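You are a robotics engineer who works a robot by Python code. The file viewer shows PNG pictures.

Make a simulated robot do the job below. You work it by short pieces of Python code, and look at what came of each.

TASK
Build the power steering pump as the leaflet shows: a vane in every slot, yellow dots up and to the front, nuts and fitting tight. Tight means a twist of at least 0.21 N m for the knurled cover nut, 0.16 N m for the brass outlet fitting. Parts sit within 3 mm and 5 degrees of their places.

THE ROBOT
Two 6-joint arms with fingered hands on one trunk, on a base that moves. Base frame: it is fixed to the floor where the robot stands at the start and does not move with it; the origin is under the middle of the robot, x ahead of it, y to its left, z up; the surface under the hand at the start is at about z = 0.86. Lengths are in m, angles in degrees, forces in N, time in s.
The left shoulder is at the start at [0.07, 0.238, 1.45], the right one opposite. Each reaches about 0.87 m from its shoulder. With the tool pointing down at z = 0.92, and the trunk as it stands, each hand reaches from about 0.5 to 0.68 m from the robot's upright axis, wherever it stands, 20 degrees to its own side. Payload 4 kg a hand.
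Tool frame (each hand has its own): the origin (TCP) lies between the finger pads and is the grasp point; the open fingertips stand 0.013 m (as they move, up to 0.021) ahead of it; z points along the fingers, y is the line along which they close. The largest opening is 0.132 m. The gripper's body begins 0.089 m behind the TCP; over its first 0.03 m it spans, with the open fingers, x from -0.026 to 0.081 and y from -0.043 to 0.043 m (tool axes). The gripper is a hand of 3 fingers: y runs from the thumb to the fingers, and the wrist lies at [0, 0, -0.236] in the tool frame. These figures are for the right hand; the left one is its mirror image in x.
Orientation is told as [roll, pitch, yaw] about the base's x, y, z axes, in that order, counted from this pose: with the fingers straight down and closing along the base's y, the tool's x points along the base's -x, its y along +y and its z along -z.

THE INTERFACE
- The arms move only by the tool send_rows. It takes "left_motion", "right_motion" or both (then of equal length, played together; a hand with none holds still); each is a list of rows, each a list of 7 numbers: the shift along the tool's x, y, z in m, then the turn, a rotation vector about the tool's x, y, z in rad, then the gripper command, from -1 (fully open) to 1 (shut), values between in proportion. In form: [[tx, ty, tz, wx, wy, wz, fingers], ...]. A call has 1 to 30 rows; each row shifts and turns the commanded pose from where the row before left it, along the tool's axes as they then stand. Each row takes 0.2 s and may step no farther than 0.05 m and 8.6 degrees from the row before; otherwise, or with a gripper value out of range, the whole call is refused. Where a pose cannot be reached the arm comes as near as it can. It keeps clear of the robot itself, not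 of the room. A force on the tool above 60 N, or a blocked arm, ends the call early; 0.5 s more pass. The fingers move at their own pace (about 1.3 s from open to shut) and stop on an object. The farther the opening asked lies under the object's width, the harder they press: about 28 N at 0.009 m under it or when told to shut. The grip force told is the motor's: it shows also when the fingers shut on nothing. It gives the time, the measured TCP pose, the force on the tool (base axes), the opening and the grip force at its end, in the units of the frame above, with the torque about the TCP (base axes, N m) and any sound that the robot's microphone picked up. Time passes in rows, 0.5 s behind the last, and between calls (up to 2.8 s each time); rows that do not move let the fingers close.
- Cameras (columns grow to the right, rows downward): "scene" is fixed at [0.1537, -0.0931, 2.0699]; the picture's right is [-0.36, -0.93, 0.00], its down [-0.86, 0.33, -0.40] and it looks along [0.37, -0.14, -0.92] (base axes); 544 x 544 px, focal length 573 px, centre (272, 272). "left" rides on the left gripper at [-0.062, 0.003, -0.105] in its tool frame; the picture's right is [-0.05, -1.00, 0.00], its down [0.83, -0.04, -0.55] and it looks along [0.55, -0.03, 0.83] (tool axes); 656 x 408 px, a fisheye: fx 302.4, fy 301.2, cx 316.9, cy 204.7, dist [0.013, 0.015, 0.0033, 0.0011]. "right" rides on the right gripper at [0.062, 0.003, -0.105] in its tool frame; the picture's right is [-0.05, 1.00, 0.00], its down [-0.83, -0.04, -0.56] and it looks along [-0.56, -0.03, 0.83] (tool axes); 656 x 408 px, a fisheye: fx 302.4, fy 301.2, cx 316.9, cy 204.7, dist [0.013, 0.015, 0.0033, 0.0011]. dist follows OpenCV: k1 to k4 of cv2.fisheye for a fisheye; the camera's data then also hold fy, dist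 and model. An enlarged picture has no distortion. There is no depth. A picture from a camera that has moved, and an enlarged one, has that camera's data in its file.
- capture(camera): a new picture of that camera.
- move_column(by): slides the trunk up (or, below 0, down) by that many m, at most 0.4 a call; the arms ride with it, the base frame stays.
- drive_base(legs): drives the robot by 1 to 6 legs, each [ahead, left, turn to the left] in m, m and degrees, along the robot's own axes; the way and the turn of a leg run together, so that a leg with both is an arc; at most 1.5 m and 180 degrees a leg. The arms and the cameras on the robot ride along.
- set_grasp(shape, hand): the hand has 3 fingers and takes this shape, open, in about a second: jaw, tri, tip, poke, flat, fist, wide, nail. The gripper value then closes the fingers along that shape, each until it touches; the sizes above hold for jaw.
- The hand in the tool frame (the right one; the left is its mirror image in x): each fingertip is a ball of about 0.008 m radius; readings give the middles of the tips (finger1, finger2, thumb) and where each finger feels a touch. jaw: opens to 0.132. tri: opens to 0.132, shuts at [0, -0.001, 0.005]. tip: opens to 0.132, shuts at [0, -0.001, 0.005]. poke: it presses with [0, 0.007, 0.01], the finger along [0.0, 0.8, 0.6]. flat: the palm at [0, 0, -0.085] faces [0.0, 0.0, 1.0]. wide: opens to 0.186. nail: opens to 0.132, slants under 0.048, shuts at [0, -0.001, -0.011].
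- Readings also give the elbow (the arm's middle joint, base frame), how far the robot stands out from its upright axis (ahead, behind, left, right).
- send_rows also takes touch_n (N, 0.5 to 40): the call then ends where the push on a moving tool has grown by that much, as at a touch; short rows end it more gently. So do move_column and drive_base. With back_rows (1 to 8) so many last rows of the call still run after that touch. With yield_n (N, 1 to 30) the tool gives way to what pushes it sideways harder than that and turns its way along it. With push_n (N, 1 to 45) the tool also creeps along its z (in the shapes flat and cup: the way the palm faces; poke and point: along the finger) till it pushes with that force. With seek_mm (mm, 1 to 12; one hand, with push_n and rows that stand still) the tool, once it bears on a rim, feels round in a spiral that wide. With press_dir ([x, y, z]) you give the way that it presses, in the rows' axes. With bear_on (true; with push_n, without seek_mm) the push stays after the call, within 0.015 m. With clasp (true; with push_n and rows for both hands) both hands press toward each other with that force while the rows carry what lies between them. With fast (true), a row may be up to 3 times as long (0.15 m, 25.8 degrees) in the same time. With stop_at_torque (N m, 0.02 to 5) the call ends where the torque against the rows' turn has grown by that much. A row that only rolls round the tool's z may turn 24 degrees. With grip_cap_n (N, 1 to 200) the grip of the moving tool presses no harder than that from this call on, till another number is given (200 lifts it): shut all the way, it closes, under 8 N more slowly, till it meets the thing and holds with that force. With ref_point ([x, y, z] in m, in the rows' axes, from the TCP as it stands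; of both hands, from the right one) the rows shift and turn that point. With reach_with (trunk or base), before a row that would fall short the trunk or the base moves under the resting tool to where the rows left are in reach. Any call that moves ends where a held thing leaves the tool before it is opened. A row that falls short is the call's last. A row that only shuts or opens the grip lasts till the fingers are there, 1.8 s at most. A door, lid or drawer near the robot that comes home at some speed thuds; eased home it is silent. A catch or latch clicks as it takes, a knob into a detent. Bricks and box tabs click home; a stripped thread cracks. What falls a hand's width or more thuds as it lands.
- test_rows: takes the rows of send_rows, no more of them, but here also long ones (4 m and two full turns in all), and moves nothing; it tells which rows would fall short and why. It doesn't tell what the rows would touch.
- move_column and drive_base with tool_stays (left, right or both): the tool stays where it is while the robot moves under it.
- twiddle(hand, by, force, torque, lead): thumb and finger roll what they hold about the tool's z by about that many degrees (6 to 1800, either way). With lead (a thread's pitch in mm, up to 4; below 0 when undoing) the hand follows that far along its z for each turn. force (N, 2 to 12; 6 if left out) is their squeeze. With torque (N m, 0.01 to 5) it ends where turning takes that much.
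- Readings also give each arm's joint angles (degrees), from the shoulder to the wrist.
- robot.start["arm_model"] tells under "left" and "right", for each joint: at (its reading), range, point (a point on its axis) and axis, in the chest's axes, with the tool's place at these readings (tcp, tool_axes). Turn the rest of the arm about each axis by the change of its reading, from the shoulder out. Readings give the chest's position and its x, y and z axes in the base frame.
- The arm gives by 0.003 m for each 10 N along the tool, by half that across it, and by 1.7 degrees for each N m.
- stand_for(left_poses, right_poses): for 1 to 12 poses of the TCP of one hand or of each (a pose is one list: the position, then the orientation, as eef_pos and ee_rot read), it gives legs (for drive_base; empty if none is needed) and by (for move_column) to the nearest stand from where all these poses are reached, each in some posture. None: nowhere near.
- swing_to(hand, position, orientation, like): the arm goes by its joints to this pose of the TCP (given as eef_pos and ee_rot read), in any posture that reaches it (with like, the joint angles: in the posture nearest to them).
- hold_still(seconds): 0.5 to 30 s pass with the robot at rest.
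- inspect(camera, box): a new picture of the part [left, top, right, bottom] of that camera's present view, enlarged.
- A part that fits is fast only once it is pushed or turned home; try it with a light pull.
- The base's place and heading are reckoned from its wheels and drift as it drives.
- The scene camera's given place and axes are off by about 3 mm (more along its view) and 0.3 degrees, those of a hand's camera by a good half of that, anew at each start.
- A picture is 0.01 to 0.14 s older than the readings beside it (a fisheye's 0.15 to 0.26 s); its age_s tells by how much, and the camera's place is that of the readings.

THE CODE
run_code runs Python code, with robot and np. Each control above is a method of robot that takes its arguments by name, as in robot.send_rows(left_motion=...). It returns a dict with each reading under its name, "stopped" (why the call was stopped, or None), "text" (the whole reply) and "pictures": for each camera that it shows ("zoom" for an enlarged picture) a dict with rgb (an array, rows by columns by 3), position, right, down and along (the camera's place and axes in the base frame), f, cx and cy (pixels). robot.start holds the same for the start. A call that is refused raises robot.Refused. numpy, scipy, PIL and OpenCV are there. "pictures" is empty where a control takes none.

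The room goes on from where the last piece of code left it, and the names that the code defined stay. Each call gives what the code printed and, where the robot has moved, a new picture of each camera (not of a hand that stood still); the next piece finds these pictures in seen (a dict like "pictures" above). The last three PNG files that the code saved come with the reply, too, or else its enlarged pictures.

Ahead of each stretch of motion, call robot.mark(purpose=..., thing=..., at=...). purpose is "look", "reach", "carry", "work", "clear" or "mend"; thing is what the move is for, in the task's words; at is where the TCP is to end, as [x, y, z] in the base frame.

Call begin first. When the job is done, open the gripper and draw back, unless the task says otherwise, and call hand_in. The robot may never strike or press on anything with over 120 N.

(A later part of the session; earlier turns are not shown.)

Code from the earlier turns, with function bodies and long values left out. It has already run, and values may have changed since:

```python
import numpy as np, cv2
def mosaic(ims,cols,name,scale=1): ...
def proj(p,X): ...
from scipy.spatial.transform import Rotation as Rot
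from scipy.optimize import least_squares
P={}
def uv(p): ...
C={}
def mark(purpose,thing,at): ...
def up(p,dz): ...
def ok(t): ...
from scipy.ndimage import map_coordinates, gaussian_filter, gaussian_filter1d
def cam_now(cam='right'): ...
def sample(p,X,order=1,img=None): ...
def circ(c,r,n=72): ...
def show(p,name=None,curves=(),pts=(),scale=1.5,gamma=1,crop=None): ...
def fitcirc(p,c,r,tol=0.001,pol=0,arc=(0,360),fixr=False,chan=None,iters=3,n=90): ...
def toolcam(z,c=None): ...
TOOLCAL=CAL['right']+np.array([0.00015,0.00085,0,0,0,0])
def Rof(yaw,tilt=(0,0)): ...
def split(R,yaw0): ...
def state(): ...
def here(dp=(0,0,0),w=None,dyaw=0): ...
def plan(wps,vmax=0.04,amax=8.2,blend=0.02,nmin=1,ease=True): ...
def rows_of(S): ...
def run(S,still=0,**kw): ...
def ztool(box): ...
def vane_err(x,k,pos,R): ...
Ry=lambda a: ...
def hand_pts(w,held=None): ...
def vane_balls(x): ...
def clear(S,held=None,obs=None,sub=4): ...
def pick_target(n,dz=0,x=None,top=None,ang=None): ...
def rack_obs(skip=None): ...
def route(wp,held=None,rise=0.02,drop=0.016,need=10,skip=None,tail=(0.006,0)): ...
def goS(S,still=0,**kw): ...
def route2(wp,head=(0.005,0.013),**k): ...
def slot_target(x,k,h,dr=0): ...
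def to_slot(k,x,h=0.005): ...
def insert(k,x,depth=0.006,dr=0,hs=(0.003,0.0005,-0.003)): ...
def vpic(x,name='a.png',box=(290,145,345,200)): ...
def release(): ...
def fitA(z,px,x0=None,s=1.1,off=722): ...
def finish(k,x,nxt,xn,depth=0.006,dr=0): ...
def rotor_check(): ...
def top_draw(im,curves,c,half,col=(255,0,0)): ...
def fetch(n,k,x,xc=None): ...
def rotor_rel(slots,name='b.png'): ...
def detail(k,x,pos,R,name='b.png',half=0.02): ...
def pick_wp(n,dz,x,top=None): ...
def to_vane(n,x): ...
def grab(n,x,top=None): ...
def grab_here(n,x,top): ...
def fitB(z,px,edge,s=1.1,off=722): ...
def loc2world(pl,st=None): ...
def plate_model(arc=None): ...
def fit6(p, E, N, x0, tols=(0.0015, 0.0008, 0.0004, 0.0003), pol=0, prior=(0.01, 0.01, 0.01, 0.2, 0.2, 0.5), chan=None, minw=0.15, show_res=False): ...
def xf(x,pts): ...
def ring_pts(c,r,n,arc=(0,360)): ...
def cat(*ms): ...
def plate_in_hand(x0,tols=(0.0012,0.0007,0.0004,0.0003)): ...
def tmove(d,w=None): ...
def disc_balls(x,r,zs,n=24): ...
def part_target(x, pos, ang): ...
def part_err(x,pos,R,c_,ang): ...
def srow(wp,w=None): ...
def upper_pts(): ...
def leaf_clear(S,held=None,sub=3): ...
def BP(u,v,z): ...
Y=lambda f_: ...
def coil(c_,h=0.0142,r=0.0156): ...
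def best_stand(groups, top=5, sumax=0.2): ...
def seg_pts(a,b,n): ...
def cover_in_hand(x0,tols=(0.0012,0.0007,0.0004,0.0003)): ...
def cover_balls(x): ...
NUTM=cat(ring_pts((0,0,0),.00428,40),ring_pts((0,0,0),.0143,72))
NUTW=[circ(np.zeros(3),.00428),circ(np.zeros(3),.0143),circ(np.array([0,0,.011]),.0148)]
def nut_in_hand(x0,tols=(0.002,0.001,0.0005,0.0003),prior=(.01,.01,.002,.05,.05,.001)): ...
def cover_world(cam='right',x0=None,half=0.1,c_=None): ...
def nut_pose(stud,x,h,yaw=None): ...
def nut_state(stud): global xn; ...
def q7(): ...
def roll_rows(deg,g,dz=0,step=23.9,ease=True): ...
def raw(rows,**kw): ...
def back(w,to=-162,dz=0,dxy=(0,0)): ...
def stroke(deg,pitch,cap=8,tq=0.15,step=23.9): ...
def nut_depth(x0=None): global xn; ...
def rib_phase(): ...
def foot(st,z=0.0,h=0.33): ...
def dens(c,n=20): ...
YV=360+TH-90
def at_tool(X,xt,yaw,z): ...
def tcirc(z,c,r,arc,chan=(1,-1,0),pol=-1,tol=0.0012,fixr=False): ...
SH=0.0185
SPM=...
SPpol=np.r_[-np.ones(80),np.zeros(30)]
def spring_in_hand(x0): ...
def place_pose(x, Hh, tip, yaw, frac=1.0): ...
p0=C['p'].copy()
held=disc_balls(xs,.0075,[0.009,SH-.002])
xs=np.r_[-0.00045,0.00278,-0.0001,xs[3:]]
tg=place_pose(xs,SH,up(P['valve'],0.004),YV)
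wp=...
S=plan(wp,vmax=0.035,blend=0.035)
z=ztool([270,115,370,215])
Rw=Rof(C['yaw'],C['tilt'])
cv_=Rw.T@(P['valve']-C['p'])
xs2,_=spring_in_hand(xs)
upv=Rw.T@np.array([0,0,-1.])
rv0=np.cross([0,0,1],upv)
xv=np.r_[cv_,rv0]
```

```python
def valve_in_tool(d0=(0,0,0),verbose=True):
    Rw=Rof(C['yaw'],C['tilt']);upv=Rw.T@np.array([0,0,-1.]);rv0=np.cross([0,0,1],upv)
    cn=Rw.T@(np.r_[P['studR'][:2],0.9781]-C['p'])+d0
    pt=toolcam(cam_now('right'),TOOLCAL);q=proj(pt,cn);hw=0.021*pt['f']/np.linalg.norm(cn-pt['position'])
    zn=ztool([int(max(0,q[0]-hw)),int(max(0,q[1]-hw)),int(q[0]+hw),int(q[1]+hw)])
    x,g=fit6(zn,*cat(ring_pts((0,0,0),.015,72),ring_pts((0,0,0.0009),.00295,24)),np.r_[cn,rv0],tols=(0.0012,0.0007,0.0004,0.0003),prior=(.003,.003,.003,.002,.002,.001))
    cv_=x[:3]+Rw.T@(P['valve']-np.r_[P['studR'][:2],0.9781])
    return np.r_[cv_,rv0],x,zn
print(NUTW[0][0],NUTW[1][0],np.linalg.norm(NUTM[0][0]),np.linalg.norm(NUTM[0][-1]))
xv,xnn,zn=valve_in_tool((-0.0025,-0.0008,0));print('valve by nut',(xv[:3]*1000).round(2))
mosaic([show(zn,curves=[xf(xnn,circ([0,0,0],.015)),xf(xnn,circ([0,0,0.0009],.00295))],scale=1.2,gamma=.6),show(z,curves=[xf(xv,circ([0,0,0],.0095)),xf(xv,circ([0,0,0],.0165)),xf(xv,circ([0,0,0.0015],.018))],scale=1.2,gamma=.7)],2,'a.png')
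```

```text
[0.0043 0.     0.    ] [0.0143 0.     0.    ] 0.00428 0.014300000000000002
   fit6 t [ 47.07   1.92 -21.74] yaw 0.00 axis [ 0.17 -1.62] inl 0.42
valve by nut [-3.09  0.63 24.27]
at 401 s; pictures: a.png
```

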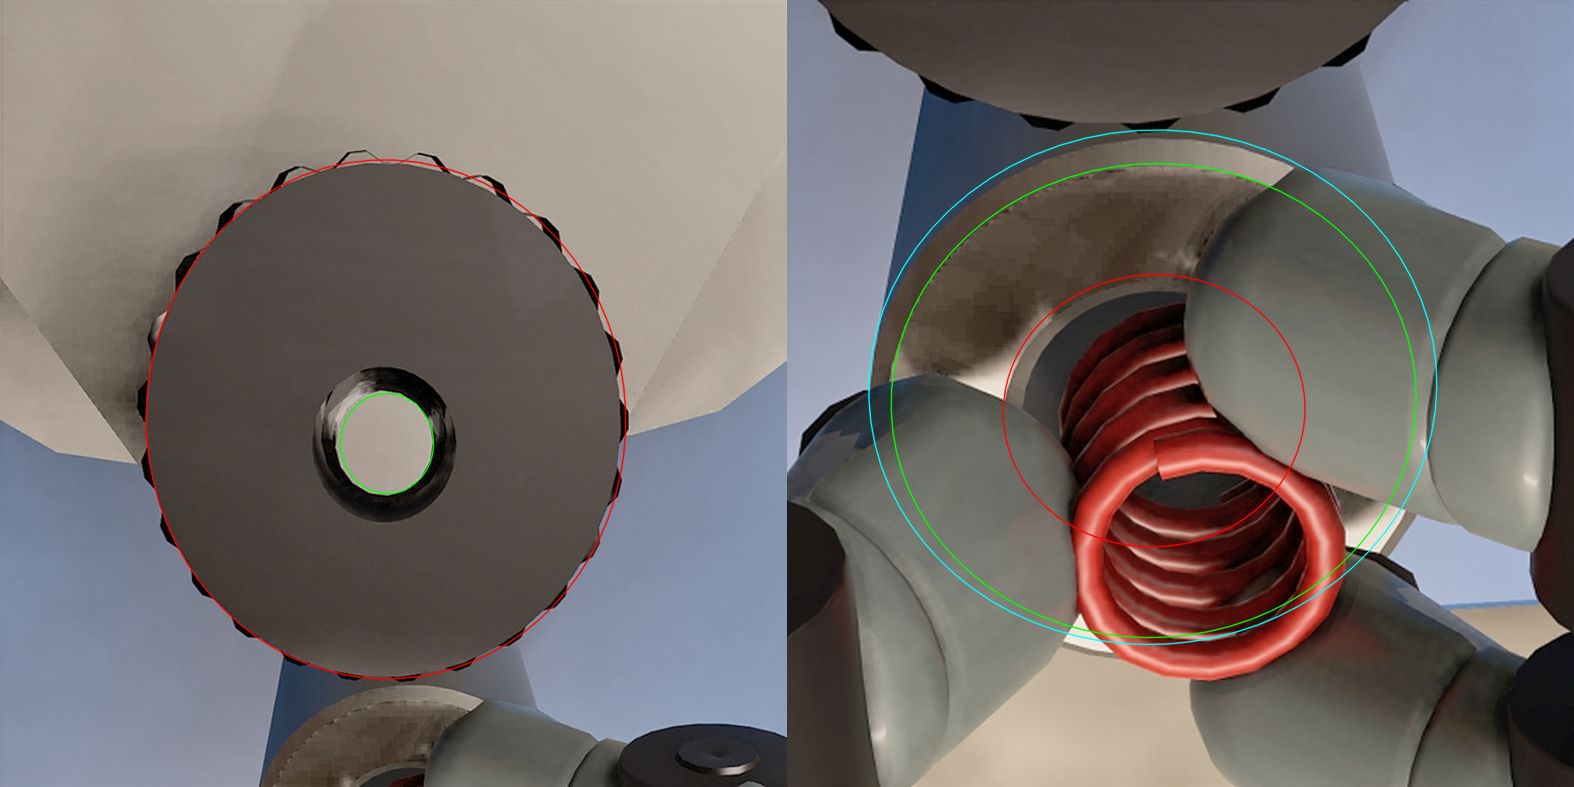

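```python
def valve_in_tool(d0=(0,0,0),verbose=True):
    Rw=Rof(C['yaw'],C['tilt']);upv=Rw.T@np.array([0,0,-1.]);rv0=np.cross([0,0,1],upv)
    cn=Rw.T@(np.r_[P['studR'][:2],0.9781]-C['p'])+d0
    pt=toolcam(cam_now('right'),TOOLCAL);q=proj(pt,cn);hw=0.021*pt['f']/np.linalg.norm(cn-pt['position'])
    zn=ztool([int(max(0,q[0]-hw)),int(max(0,q[1]-hw)),int(q[0]+hw),int(q[1]+hw)])
    x,g=fit6(zn,*NUTM,np.r_[cn,rv0],tols=(0.0012,0.0007,0.0004,0.0003),pol=np.r_[np.ones(40),np.ones(72)],prior=(.003,.003,.003,.002,.002,.001))
    cv_=x[:3]+Rw.T@(P['valve']-np.r_[P['studR'][:2],0.9781])
    return np.r_[cv_,rv0],x,zn
xv,xnn,zn=valve_in_tool((-0.0025,-0.0008,0));print('valve by nut',(xv[:3]*1000).round(2))
# valve rings in a frame aligned with the valve's axis
def camframe(z,x):
    R=Rot.from_rotvec(x[3:]).as_matrix();q=dict(z);q['position']=R.T@(z['position']-x[:3])
    for k in('right','down','along'): q[k]=R.T@z[k]
    return q
zv=camframe(z,xv)
mosaic([show(zn,curves=[xf(xnn,c_) for c_ in NUTW[:2]],scale=1.2,gamma=.6),show(zv,curves=[circ([0,0,0],.0095),circ([0,0,0],.0165),circ([0,0,0.0015],.018),circ([0,0,0.0012],.0083)],scale=1.2,gamma=.7)],2,'a.png')
```

```text
fit6 t [ 47.63   1.84 -25.29] yaw 0.00 axis [ 0.1  -1.63] inl 0.42
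valve by nut [-2.52  0.55 20.72]
at 401 s; pictures: a.png
```

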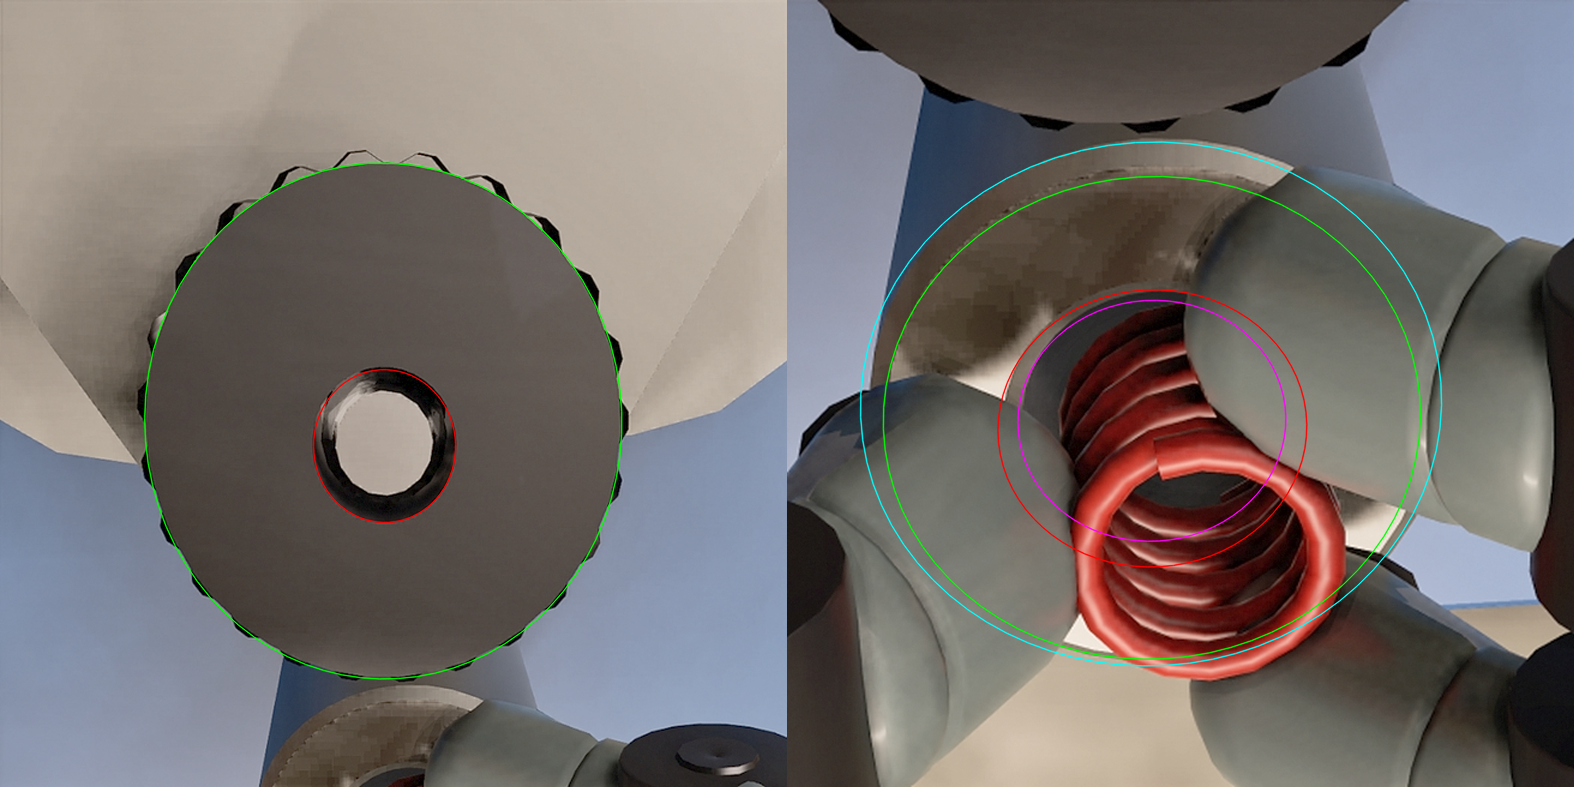

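```python
def arcs_fit(p,c,rings,tol=0.0008,free=True,it=3):
    # rings: (r,z,arcs,pol); common centre, radii free or fixed
    c=np.array(c,float);rs=np.array([r_[0] for r_ in rings]);g=np.log(p['rgb'].astype(float).mean(2)+6)
    for k_ in range(it):
        Es=[]
        for j,(r0,zz,arcs,pol) in enumerate(rings):
            a=np.radians(np.concatenate([np.arange(a0,a1,2.) for a0,a1 in arcs]));D=np.stack([np.cos(a),np.sin(a),0*a],1);t=np.linspace(-tol,tol,61)
            I=sample(p,np.r_[c[:2],zz]+D[:,None]*(rs[j]+t)[None,:,None],img=g);gd=np.nan_to_num(gaussian_filter1d(I,1.5,axis=1,order=1));gd=np.abs(gd) if pol==0 else gd*pol
            k=gd.argmax(1);m=(k>0)&(k<60);Es.append((c[:2]+D[:,:2]*(rs[j]+t[k])[:,None])[m])
        f=lambda x:np.concatenate([np.linalg.norm(E-x[:2],axis=1)-(x[2+j] if free else rs[j]) for j,E in enumerate(Es)])
        s=least_squares(f,np.r_[c[:2],rs],loss='cauchy',f_scale=0.00008,x_scale=.001);c[:2]=s.x[:2];rs=s.x[2:] if free else rs;tol=max(tol*.6,.0003)
    print('   centre',(c[:2]*1000).round(2),'radii',(rs*1000).round(2),'inl %.2f'%(np.abs(s.fun)<.00015).mean());return c,rs
c,rs=arcs_fit(zv,[0.0005,0.0004,0],[(0.0163,0,[(-80,22),(110,122),(195,204)],0),(0.0177,0.0015,[(-80,22)],-1),(0.0093,0,[(-78,5)],0),(0.0081,0.0012,[(-78,5)],-1)],tol=0.0006)
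show(zv,'a.png',curves=[circ(np.r_[c[:2],zz],r_) for r_,zz in zip(rs,(0,.0015,0,.0012))],scale=1.5,gamma=.7)
```

```text
centre [0.39 0.45] radii [16.7  17.8   9.66  8.29] inl 0.89
at 401 s; pictures: a.png
```

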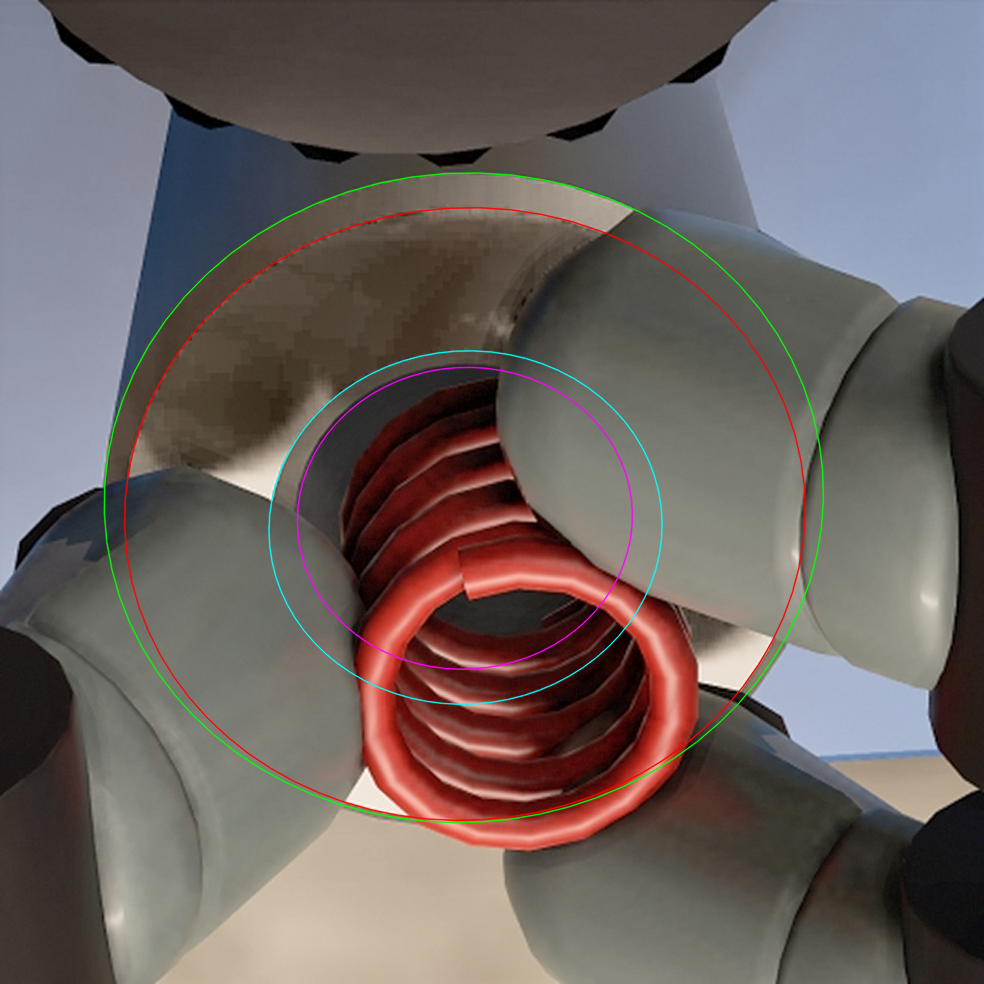

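```python
def set_by_valve(cv_):
    C['p']=P['valve']-Rof(C['yaw'],C['tilt'])@np.array(cv_)
set_by_valve([-0.0020,0.00092,0.0207])
xs=np.r_[-0.0003,0.00368,0.0,xs2[3]*0.95,xs2[4]*.6,0]
tg=place_pose(xs,SH,up(P['valve'],0.0015),YV);print(tg.round(4),state().round(4))
mark('carry','red spring',tg[:3])
r=run([tg],still=2)
VR=[(0.0165,0,[(-80,22)],0),(0.0177,0.0015,[(-80,22),(108,122),(195,204)],0),(0.0095,0,[(-78,5)],0),(0.0082,0.0012,[(-78,5)],-1)]
def valve_meas(rings=VR,d0=(0,0,0)):
    xv,xnn,zn=valve_in_tool(d0);z=ztool([270,115,370,215]);zv=camframe(z,xv)
    c,rs=arcs_fit(zv,[0.0005,0.0004,0],rings,tol=0.0005,free=False)
    cv_=xf(xv,[np.r_[c[:2],0]])[0];print('   valve in tool',(cv_*1000).round(2));return cv_,z,np.r_[cv_,xv[3:]]
cv_,z,xv=valve_meas()
xs2,_=spring_in_hand(xs);print('spring bottom',(xf(xs2,[[0,0,SH]])[0]*1000).round(2))
show(z,'a.png',curves=[xf(xv,circ([0,0,zz],r_)) for r_,zz,_,_ in VR]+[xf(xs2,circ([0,0,SH-0.001],.0075))],scale=1.5,gamma=.7)
```

```text
[  0.483   -0.3128   0.952  283.258    0.      -0.0509  -2.7445] [  0.4847  -0.3106   0.9529 283.258    0.       0.2323  -1.6191]
t 401.8 stop: None | pos [0.4838, -0.3244, 0.9535] rot [2.7, -0.4, -78.9] F [-0.4, -0.8, -0.6] T [0.02, 0.01, 0.02] w 0.0066 gf 4.7 q [4.9, -1.4, 0.0, 94.0, -2.1, -96.1, 10.0]
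    right_touch: [[0.0056, 0.0078, 0.0044], [-0.0069, 0.0063, 0.0054], [0.0002, -0.0043, 0.0043]]
    right joints allow a turn about the tool's z of: [160.0, -180.0]
    meanF [-0.3, 0.19, -0.15]
   world [ 0.4837 -0.3136  0.9535] yaw 283.27 tilt [ 0.23 -2.72] | meas-cmd mm [ 0.67 -0.76  1.47] dyaw 0.01 dtilt [0.28 0.03]
   fit6 t [ 49.85   4.45 -28.87] yaw 0.02 axis [ 0.72 -2.68] inl 0.55
   centre [0.56 0.17] radii [16.5 17.7  9.5  8.2] inl 0.82
   valve in tool [ 0.69  2.5  17.57]
   fit6 t [-0.18  3.65 -0.4 ] yaw 0.03 axis [ 1.11 -2.98] inl 0.78
spring bottom [ 0.18  2.69 18.07]
at 402 s; pictures: scene, a.png
```

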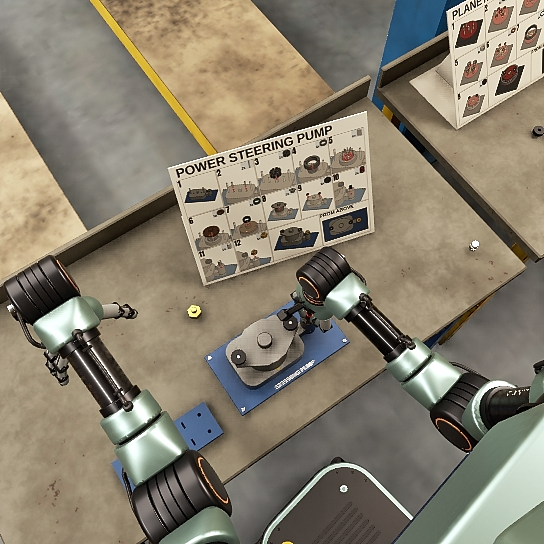

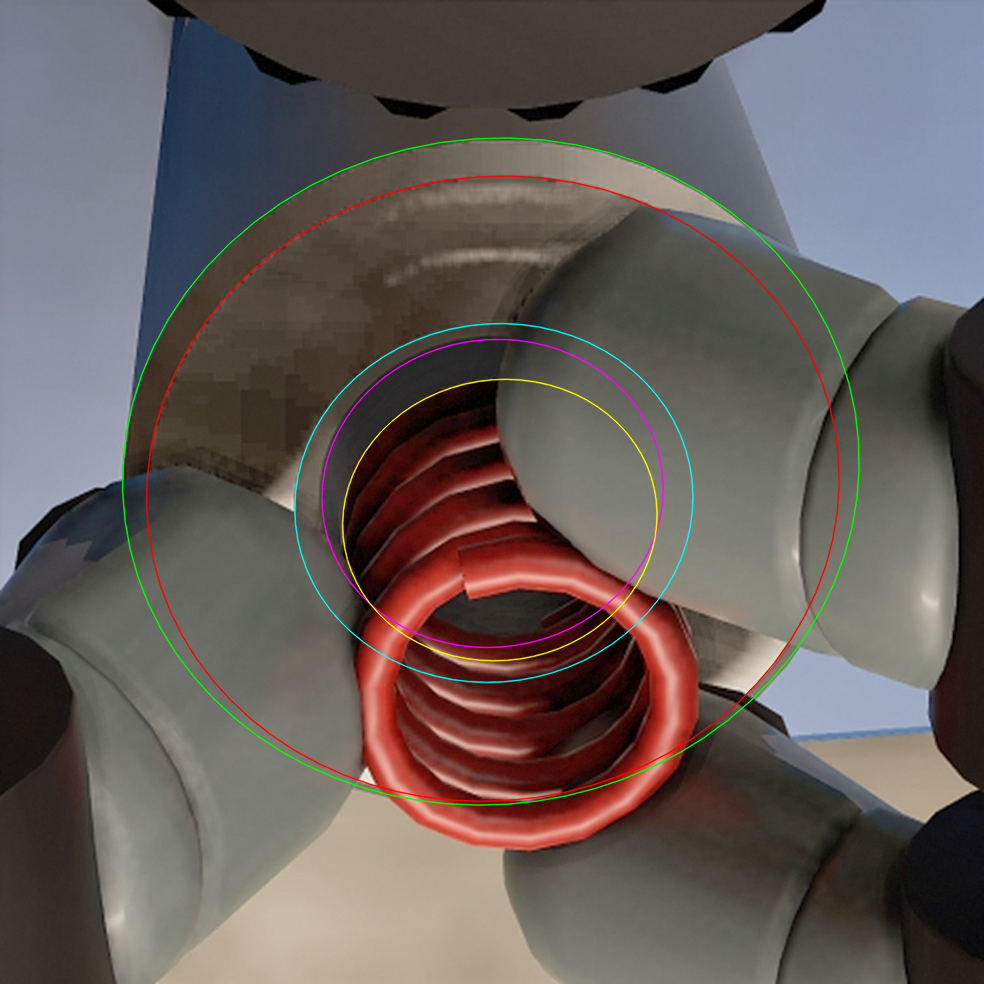

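```python
set_by_valve(cv_)
d_=Rof(C['yaw'],C['tilt'])@np.array([0.0003,-0.0001,0])
S=np.array([here(d_+[0,0,-dz]) for dz in(0.0012,0.0022,0.003)]);S[:,4]=0
mark('carry','red spring',S[-1,:3])
r=run(S,still=2,touch_n=2.5)
cv_,z,xv=valve_meas()
xs2,_=spring_in_hand(xs);print('spring bottom',(xf(xs2,[[0,0,SH]])[0]*1000).round(2))
show(z,'a.png',curves=[xf(xv,circ([0,0,zz],r_)) for r_,zz,_,_ in VR]+[xf(xs2,circ([0,0,SH-0.001],.0075))],scale=1.5,gamma=.6)
```

```text
t 403.0 stop: None | pos [0.4837, -0.3252, 0.9512] rot [2.7, -0.4, -78.9] F [-0.7, -0.9, -0.3] T [0.03, 0.03, -0.01] w 0.0066 gf 4.8 q [4.9, -1.4, 0.0, 93.6, -2.1, -95.6, 10.0]
    right_touch: [[0.0061, 0.0078, 0.0046], [-0.0068, 0.0072, 0.0059], [-0.0002, -0.0037, 0.0039]]
    right joints allow a turn about the tool's z of: [160.0, -180.0]
    meanF [0.21, 0.21, -0.18]
   world [ 0.4836 -0.3144  0.9512] yaw 283.27 tilt [ 0.23 -2.72] | meas-cmd mm [ 0.23 -1.16  4.55] dyaw 0.01 dtilt [0.28 0.03]
   fit6 t [ 49.82   4.36 -31.35] yaw 0.02 axis [ 0.71 -2.7 ] inl 0.56
   centre [0.54 0.16] radii [16.5 17.7  9.5  8.2] inl 0.83
   valve in tool [ 0.63  2.39 15.09]
   fit6 t [-0.23  3.69 -0.3 ] yaw 0.03 axis [ 1.02 -3.34] inl 0.77
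spring bottom [ 0.1   2.61 18.17]
at 403 s; pictures: scene, a.png
```

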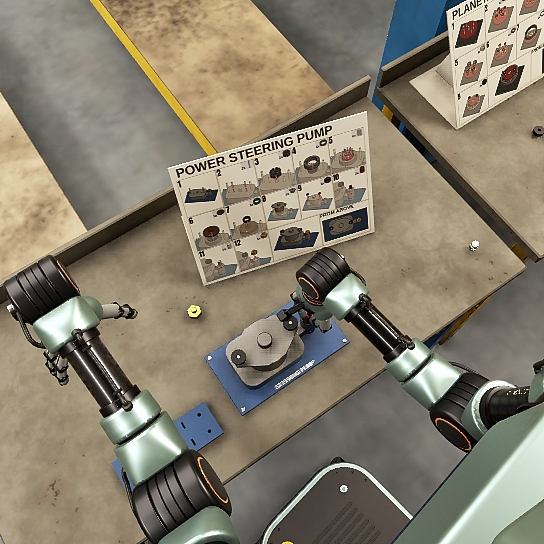

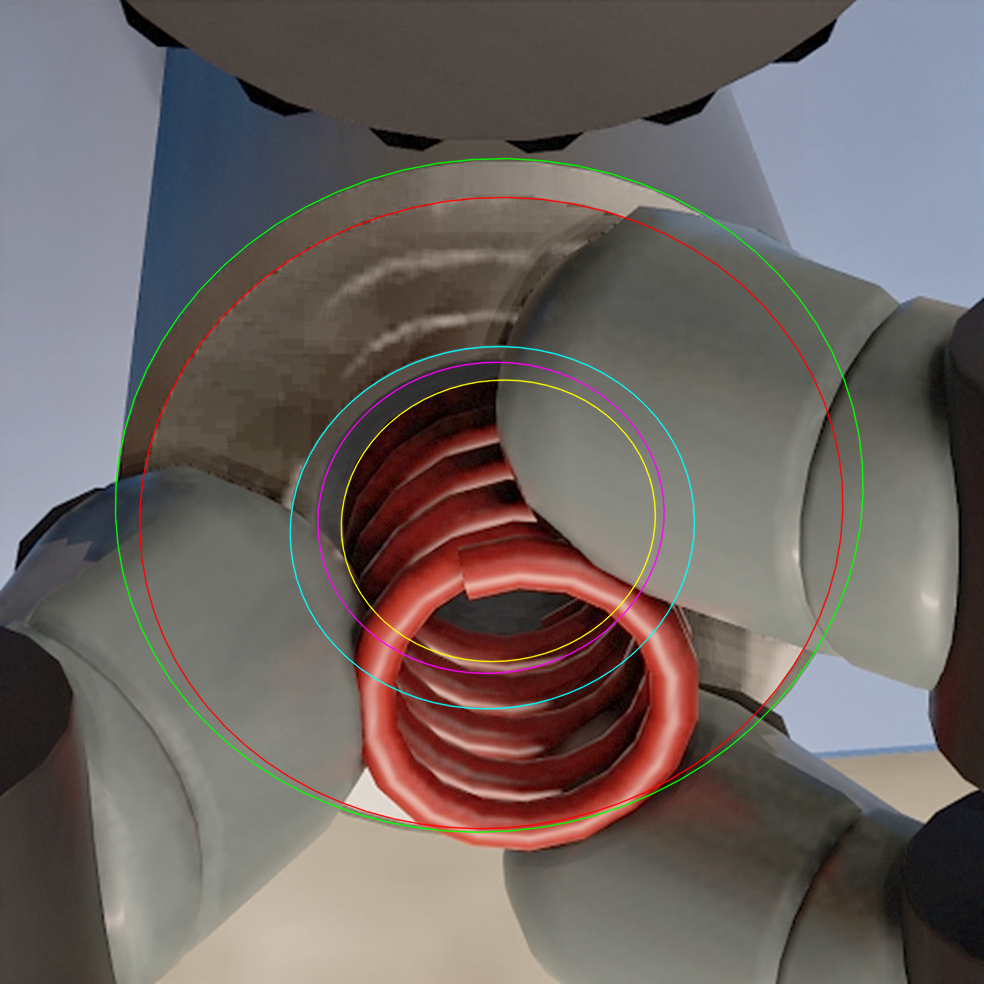

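```python
set_by_valve(cv_)
mark('clear','red spring',up(C['p'],0.02))
S=np.array([here(w=0.014),here(w=0.02),here(w=0.024)])
r=run(S,still=1)
z=ztool([270,115,370,215]);show(z,'a.png',scale=1.3,gamma=.5)
```

```text
t 405.0 stop: None | pos [0.4837, -0.3252, 0.9513] rot [2.7, -0.4, -78.9] F [-0.3, 0.0, -0.5] T [-0.02, -0.05, 0.01] w 0.0238 gf 0.1 q [4.9, -1.4, 0.0, 93.6, -2.1, -95.7, 10.0]
    right joints allow a turn about the tool's z of: [160.0, -180.0]
    meanF [0.01, 0.07, 0.09]
   world [ 0.4836 -0.3144  0.9513] yaw 283.27 tilt [ 0.23 -2.72] | meas-cmd mm [-0.14 -0.96  4.12] dyaw 0.01 dtilt [0.28 0.03]
at 405 s; pictures: scene, right, a.png
```

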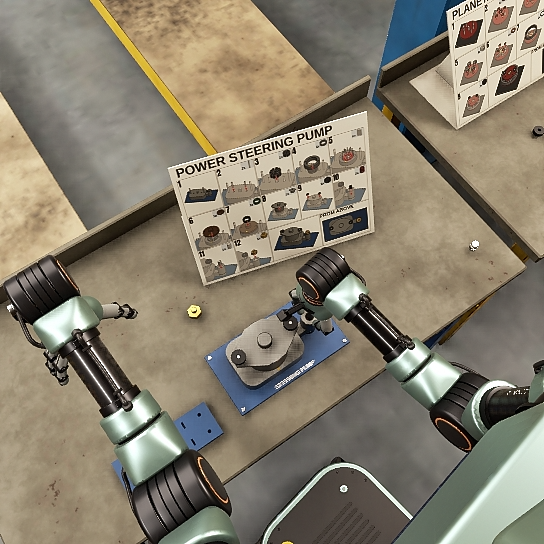

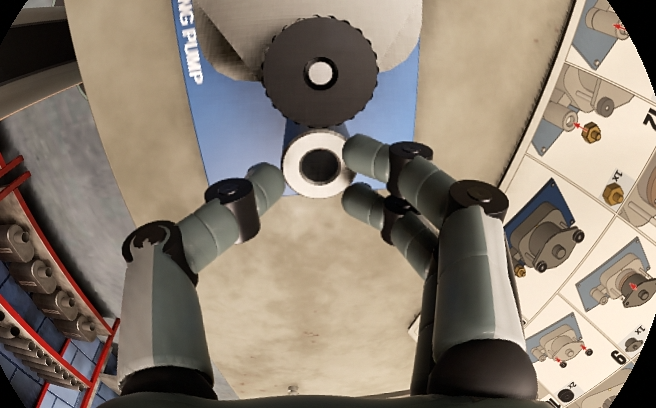

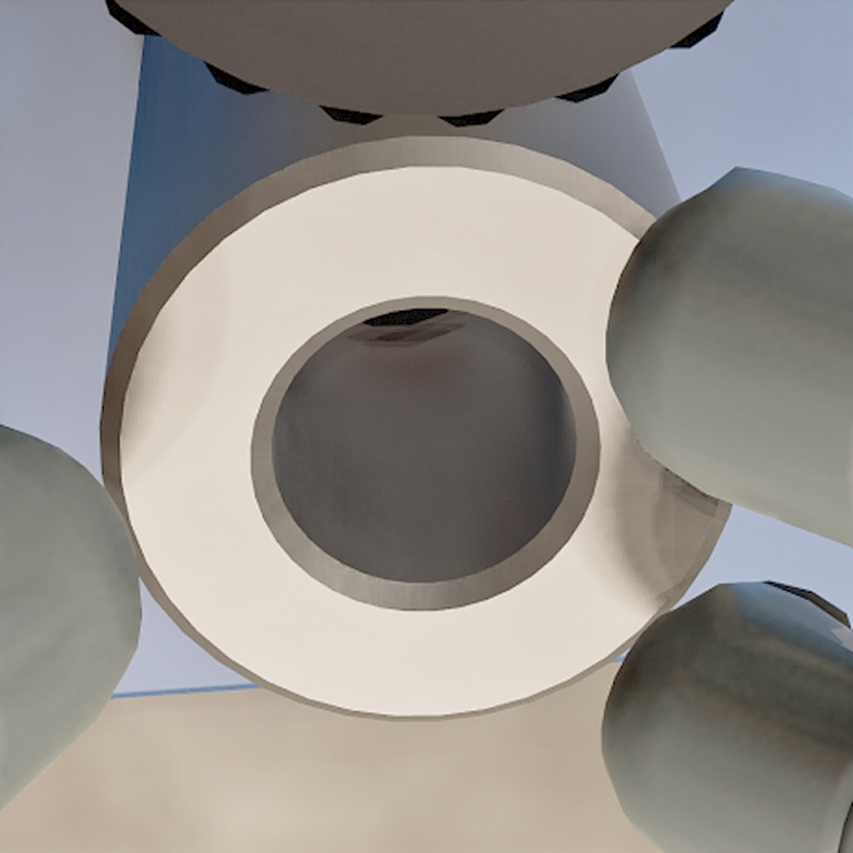

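```python
xv,xnn,zn=valve_in_tool();zv=camframe(z,xv)
c,rs=arcs_fit(zv,[0.0005,0.0002,0],[(0.0165,0,[(-180,40),(80,115),(130,180)],-1),(0.0177,0.0015,[(-80,40)],-1),(0.0095,0,[(-180,180)],1),(0.0082,0.0012,[(-180,180)],1)],tol=0.0005)
print((xv[:3]*1000).round(2))
zz=camframe(ztool([303,143,337,177]),xv)
mosaic([show(zz,curves=[circ(np.r_[c[:2],d],.0075) for d in(0.030,0.033,0.036)],scale=1.2,gamma=.35),show(zz,scale=1.2,gamma=.35)],2,'a.png')
pg=at_tool(P['spool'],np.array([0,0.0028,0]),YV,0.8895)
p0=C['p'].copy()
wp=[(up(p0,0.02),None,None,None),(BP(0.39,-0.52,0.972),None,None,None),(up(pg,0.05),YV,0.028,(0,0)),(pg,YV,0.028,(0,0))]
S=plan(wp,vmax=0.04,blend=0.035);print(len(S),clear(S),leaf_clear(S));print(robot.test_rows(right_motion=rows_of(S))['text'])
```

```text
fit6 t [ 49.95   4.34 -31.07] yaw 0.02 axis [ 0.72 -2.68] inl 0.57
   centre [0.48 0.12] radii [16.56 17.61  9.52  8.34] inl 0.97
[ 0.22  2.21 15.37]
14 {'studL': 149.9, 'studR': 29.0, 'valve': 1.7, 'cboss': 78.0, 'cup': 45.0, 'flL': 124.1, 'flR': 16.5, 'fit': 205.5, 'nutL': 138.9, 'nutR': 18.0} 131.5
every row is in reach
right fingertips at the last pose, as now bent (base frame): [[0.523, -0.744, 0.886], [0.527, -0.768, 0.885], [0.485, -0.764, 0.887]]
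at 405 s; pictures: scene, a.png
```

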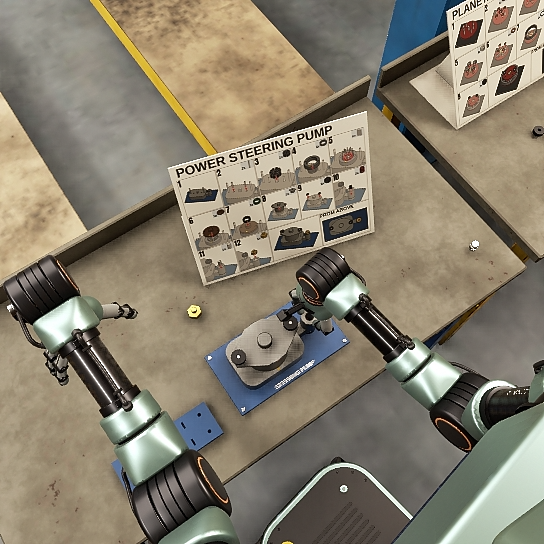

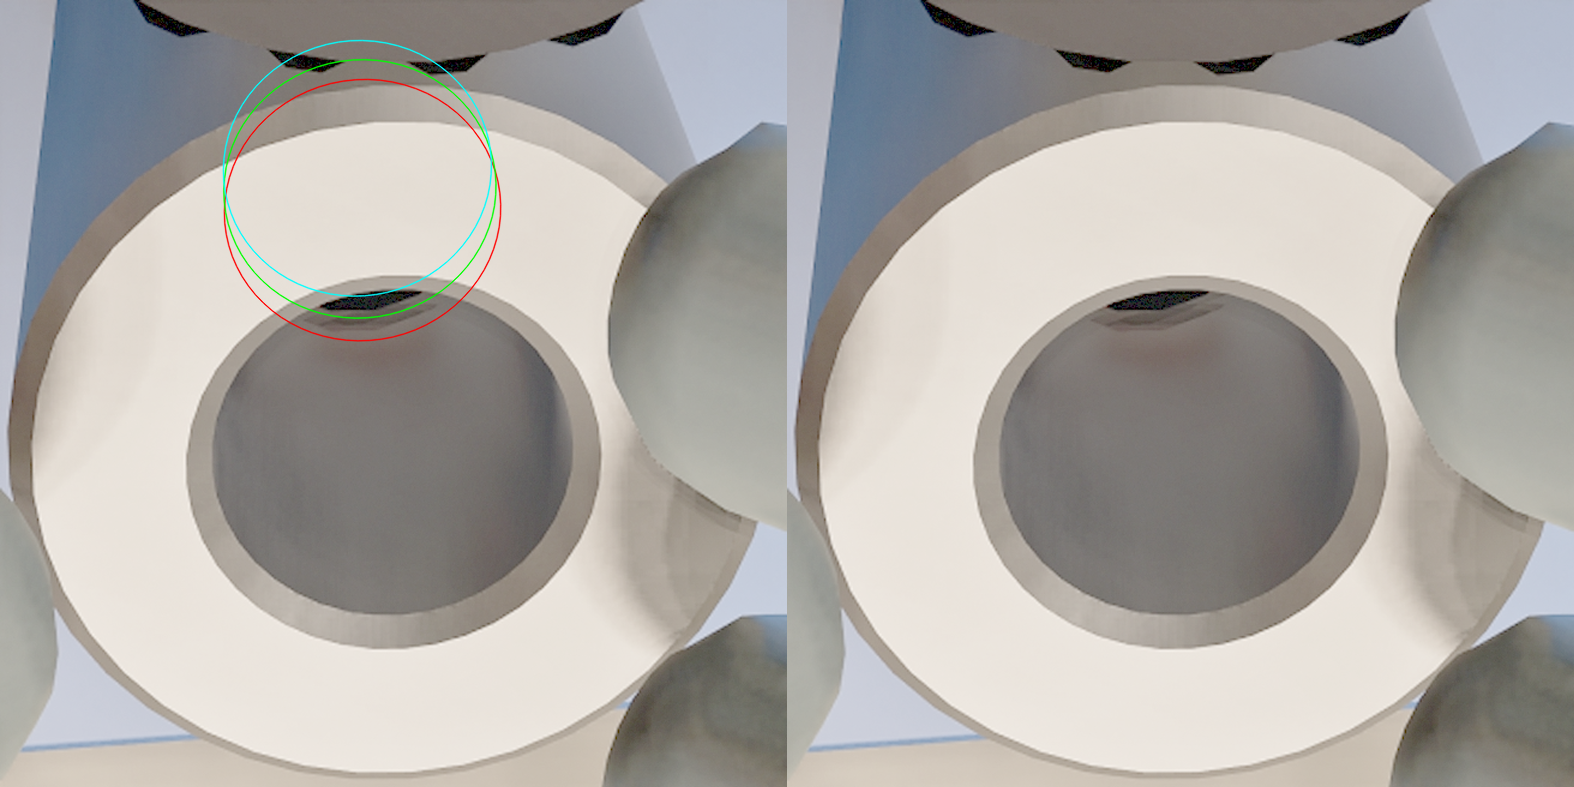

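```python
VR=[(0.01656,0,[(-80,22)],0),(0.01761,0.0015,[(-80,22),(108,122),(195,204)],0),(0.00952,0,[(-78,5)],0),(0.00834,0.0012,[(-78,5)],-1)]
mark('reach','spool',pg)
r=goS(S,still=2)
z=ztool([275,130,365,220]);show(z,'a.png',curves=[circ([0,0.0028,0.0047],.008),circ([0,0.0028,0.0308],.008)],scale=1.3,gamma=.8)
```

```text
t 409.1 stop: None | pos [0.5072, -0.7596, 0.8904] rot [-0.2, 0.0, -79.0] F [-0.6, 0.2, -0.1] T [-0.02, 0.03, 0.0] w 0.0279 gf 0.1 q [-1.7, 49.2, 0.0, 51.9, 56.8, -64.7, -20.8]
    right joints allow a turn about the tool's z of: [190.0, -150.0]
    meanF [0.19, 0.34, -0.1]
   world [ 0.5235 -0.7476  0.8904] yaw 283.16 tilt [-0.04  0.2 ] | meas-cmd mm [-0.14 -1.23  0.89] dyaw -0.10 dtilt [-0.04  0.2 ]
at 409 s; pictures: scene, right, a.png
```

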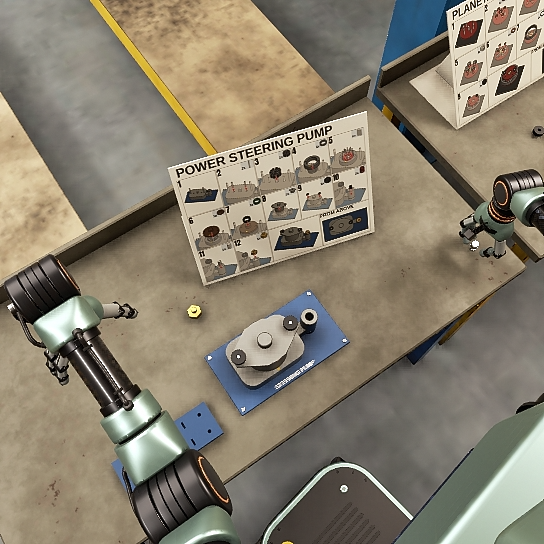

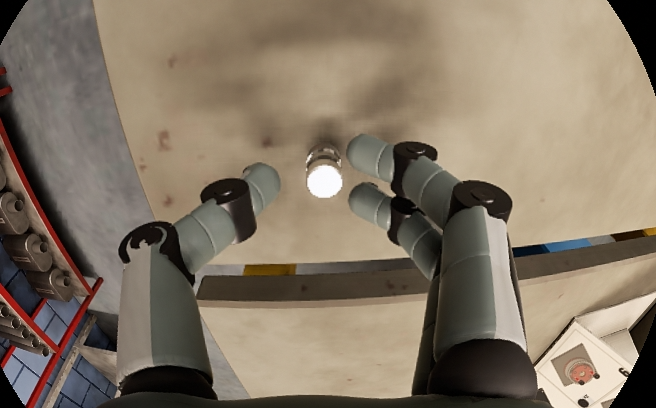

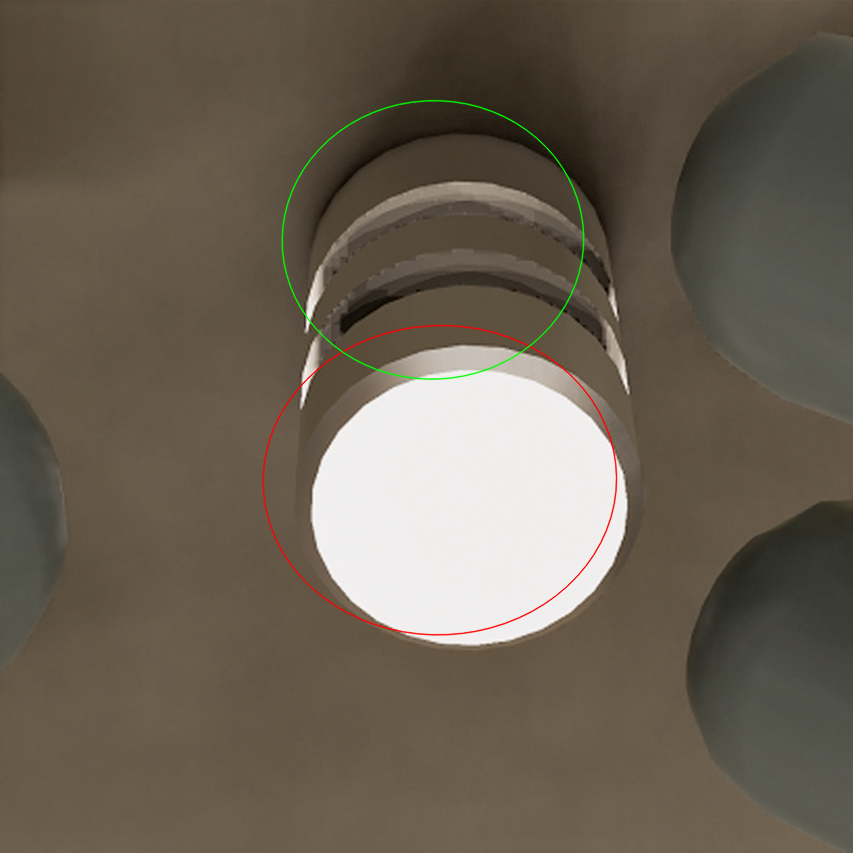

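```python
z=ztool([292,135,357,205])
for ztop in (0.0035,0.0045,0.0055,0.0065):
    c1,r1,e1,i1=fitcirc(z,[-0.001-(ztop-0.0045)*.57,0.0042,ztop],0.0071,tol=0.001,pol=-1)
    g=np.log(z['rgb'].astype(float).mean(2)+6)
    c2,rs=arcs_fit(z,c1,[(0.0079,ztop+0.0008,[(-70,70)],-1)],tol=0.0005)
    # edges down the front
    E_,N_=ring_pts((c1[0],c1[1],0),r1+0.0008,21,arc=(-30,33));ds=np.arange(0.0003,0.031,0.0001);pr=np.array([np.nanmean(sample(z,E_+[0,0,ztop+d_],img=g)) for d_ in ds]);gd=gaussian_filter1d(pr,1,order=1)
    from scipy.signal import find_peaks
    pk=find_peaks(np.abs(gd),height=0.03)[0]
    print(ztop,(c1*1000).round(2),round(r1*1000,2),round(i1,2),'edges',[(round(ds[k]*1000,1),round(gd[k],2)) for k in pk])
```

```text
centre [-0.72  4.1 ] radii [7.87] inl 0.99
0.0035 [-0.77  4.1   3.5 ] 7.12 1.0 edges [(np.float64(0.8), np.float64(-0.29)), (np.float64(6.9), np.float64(-0.24)), (np.float64(7.8), np.float64(0.07)), (np.float64(8.8), np.float64(0.07)), (np.float64(10.8), np.float64(-0.07)), (np.float64(15.7), np.float64(0.05)), (np.float64(16.1), np.float64(0.05)), (np.float64(16.9), np.float64(0.06)), (np.float64(18.7), np.float64(-0.26)), (np.float64(24.8), np.float64(-0.23)), (np.float64(25.3), np.float64(0.06))]
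   centre [-1.29  4.11] radii [7.94] inl 0.99
0.0045 [-1.35  4.11  4.5 ] 7.18 1.0 edges [(np.float64(0.8), np.float64(-0.29)), (np.float64(7.0), np.float64(-0.23)), (np.float64(7.9), np.float64(0.07)), (np.float64(8.9), np.float64(0.07)), (np.float64(10.9), np.float64(-0.07)), (np.float64(15.9), np.float64(0.05)), (np.float64(16.2), np.float64(0.05)), (np.float64(17.1), np.float64(0.06)), (np.float64(18.9), np.float64(-0.25)), (np.float64(25.0), np.float64(-0.23)), (np.float64(25.5), np.float64(0.06))]
   centre [-1.86  4.11] radii [8.01] inl 0.99
0.0055 [-1.92  4.11  5.5 ] 7.25 1.0 edges [(np.float64(0.8), np.float64(-0.28)), (np.float64(7.1), np.float64(-0.23)), (np.float64(8.0), np.float64(0.07)), (np.float64(9.0), np.float64(0.07)), (np.float64(11.0), np.float64(-0.07)), (np.float64(16.0), np.float64(0.05)), (np.float64(16.4), np.float64(0.05)), (np.float64(17.3), np.float64(0.06)), (np.float64(19.1), np.float64(-0.25)), (np.float64(25.3), np.float64(-0.23)), (np.float64(25.8), np.float64(0.06))]
   centre [-2.43  4.11] radii [8.09] inl 0.99
0.0065 [-2.5   4.11  6.5 ] 7.31 1.0 edges [(np.float64(0.9), np.float64(-0.28)), (np.float64(7.1), np.float64(-0.23)), (np.float64(8.1), np.float64(0.07)), (np.float64(9.1), np.float64(0.07)), (np.float64(11.2), np.float64(-0.07)), (np.float64(16.2), np.float64(0.05)), (np.float64(16.6), np.float64(0.04)), (np.float64(17.4), np.float64(0.06)), (np.float64(19.3), np.float64(-0.25)), (np.float64(25.5), np.float64(-0.23)), (np.float64(26.0), np.float64(0.06))]
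at 409 s; pictures: 1855_zoom.png
```

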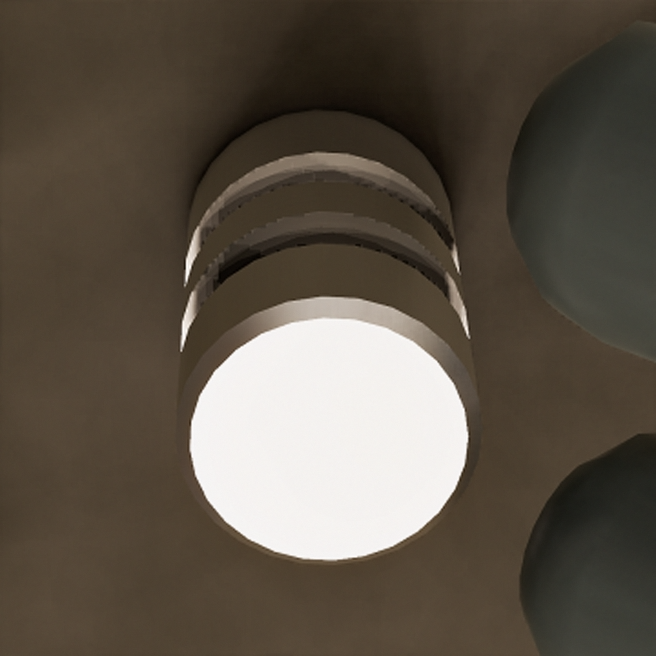

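```python
s1=tmove([-0.0013,0.0014,0.0041],w=0.021);s2=s1.copy();s2[4]=0
mark('reach','spool',s1[:3])
r=run([s1,s1,s2],still=2,grip_cap_n=6)
SPH=0.026
SOM=cat(ring_pts((0,0,0),.00718,60),ring_pts((0,0,0.0008),.00797,20,arc=(-70,10)),ring_pts((0,0,0.007),.00797,16,arc=(-60,0)),ring_pts((0,0,0.019),.00797,16,arc=(-65,0)),ring_pts((0,0,0.0252),.00797,16,arc=(-65,0)))
SOpol=np.r_[-np.ones(80),np.zeros(48)]
def spool_in_hand(x0,M=None):
    z=ztool([288,135,354,205]);x,g=fit6(z,*(M or SOM),x0,tols=(0.001,0.0005,0.0003,0.0003),pol=SOpol,prior=(.003,.003,.003,.05,.05,.001));return x,z
def sp_curves(x): return [xf(x,circ([0,0,d],r_)) for d,r_ in((0,.00718),(.007,.00797),(.019,.00797),(.0252,.00797))]
xo,z=spool_in_hand(np.array([-0.0002,0.0028,0.0005,0,0,0]));print('bottom',(xf(xo,[[0,0,SPH]])[0]*1000).round(2))
show(z,'a.png',curves=sp_curves(xo),scale=1.3,gamma=.6)
```

```text
t 411.2 stop: None | pos [0.5078, -0.761, 0.8871] rot [-0.2, 0.0, -79.0] F [-0.1, 0.0, 0.8] T [0.0, 0.01, -0.05] w 0.0082 gf 5.7 q [-0.8, 48.6, 0.0, 50.5, 56.3, -64.5, -21.6]
    right_touch: [[0.0065, 0.0075, 0.0048], [-0.006, 0.0077, 0.0052], [0.0001, -0.0052, 0.0038]]
    right joints allow a turn about the tool's z of: [190.0, -150.0]
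    meanF [-0.12, 0.11, 0.09]
   world [ 0.5241 -0.7489  0.8871] yaw 283.16 tilt [-0.04  0.2 ] | meas-cmd mm [-1.15 -1.66  1.69] dyaw -0.10 dtilt [-0.04  0.2 ]
   fit6 t [0.31 2.81 0.89] yaw -0.00 axis [-0.1 -2.2] inl 0.91
bottom [ 0.27  1.81 26.87]
at 411 s; pictures: scene, right, a.png
```

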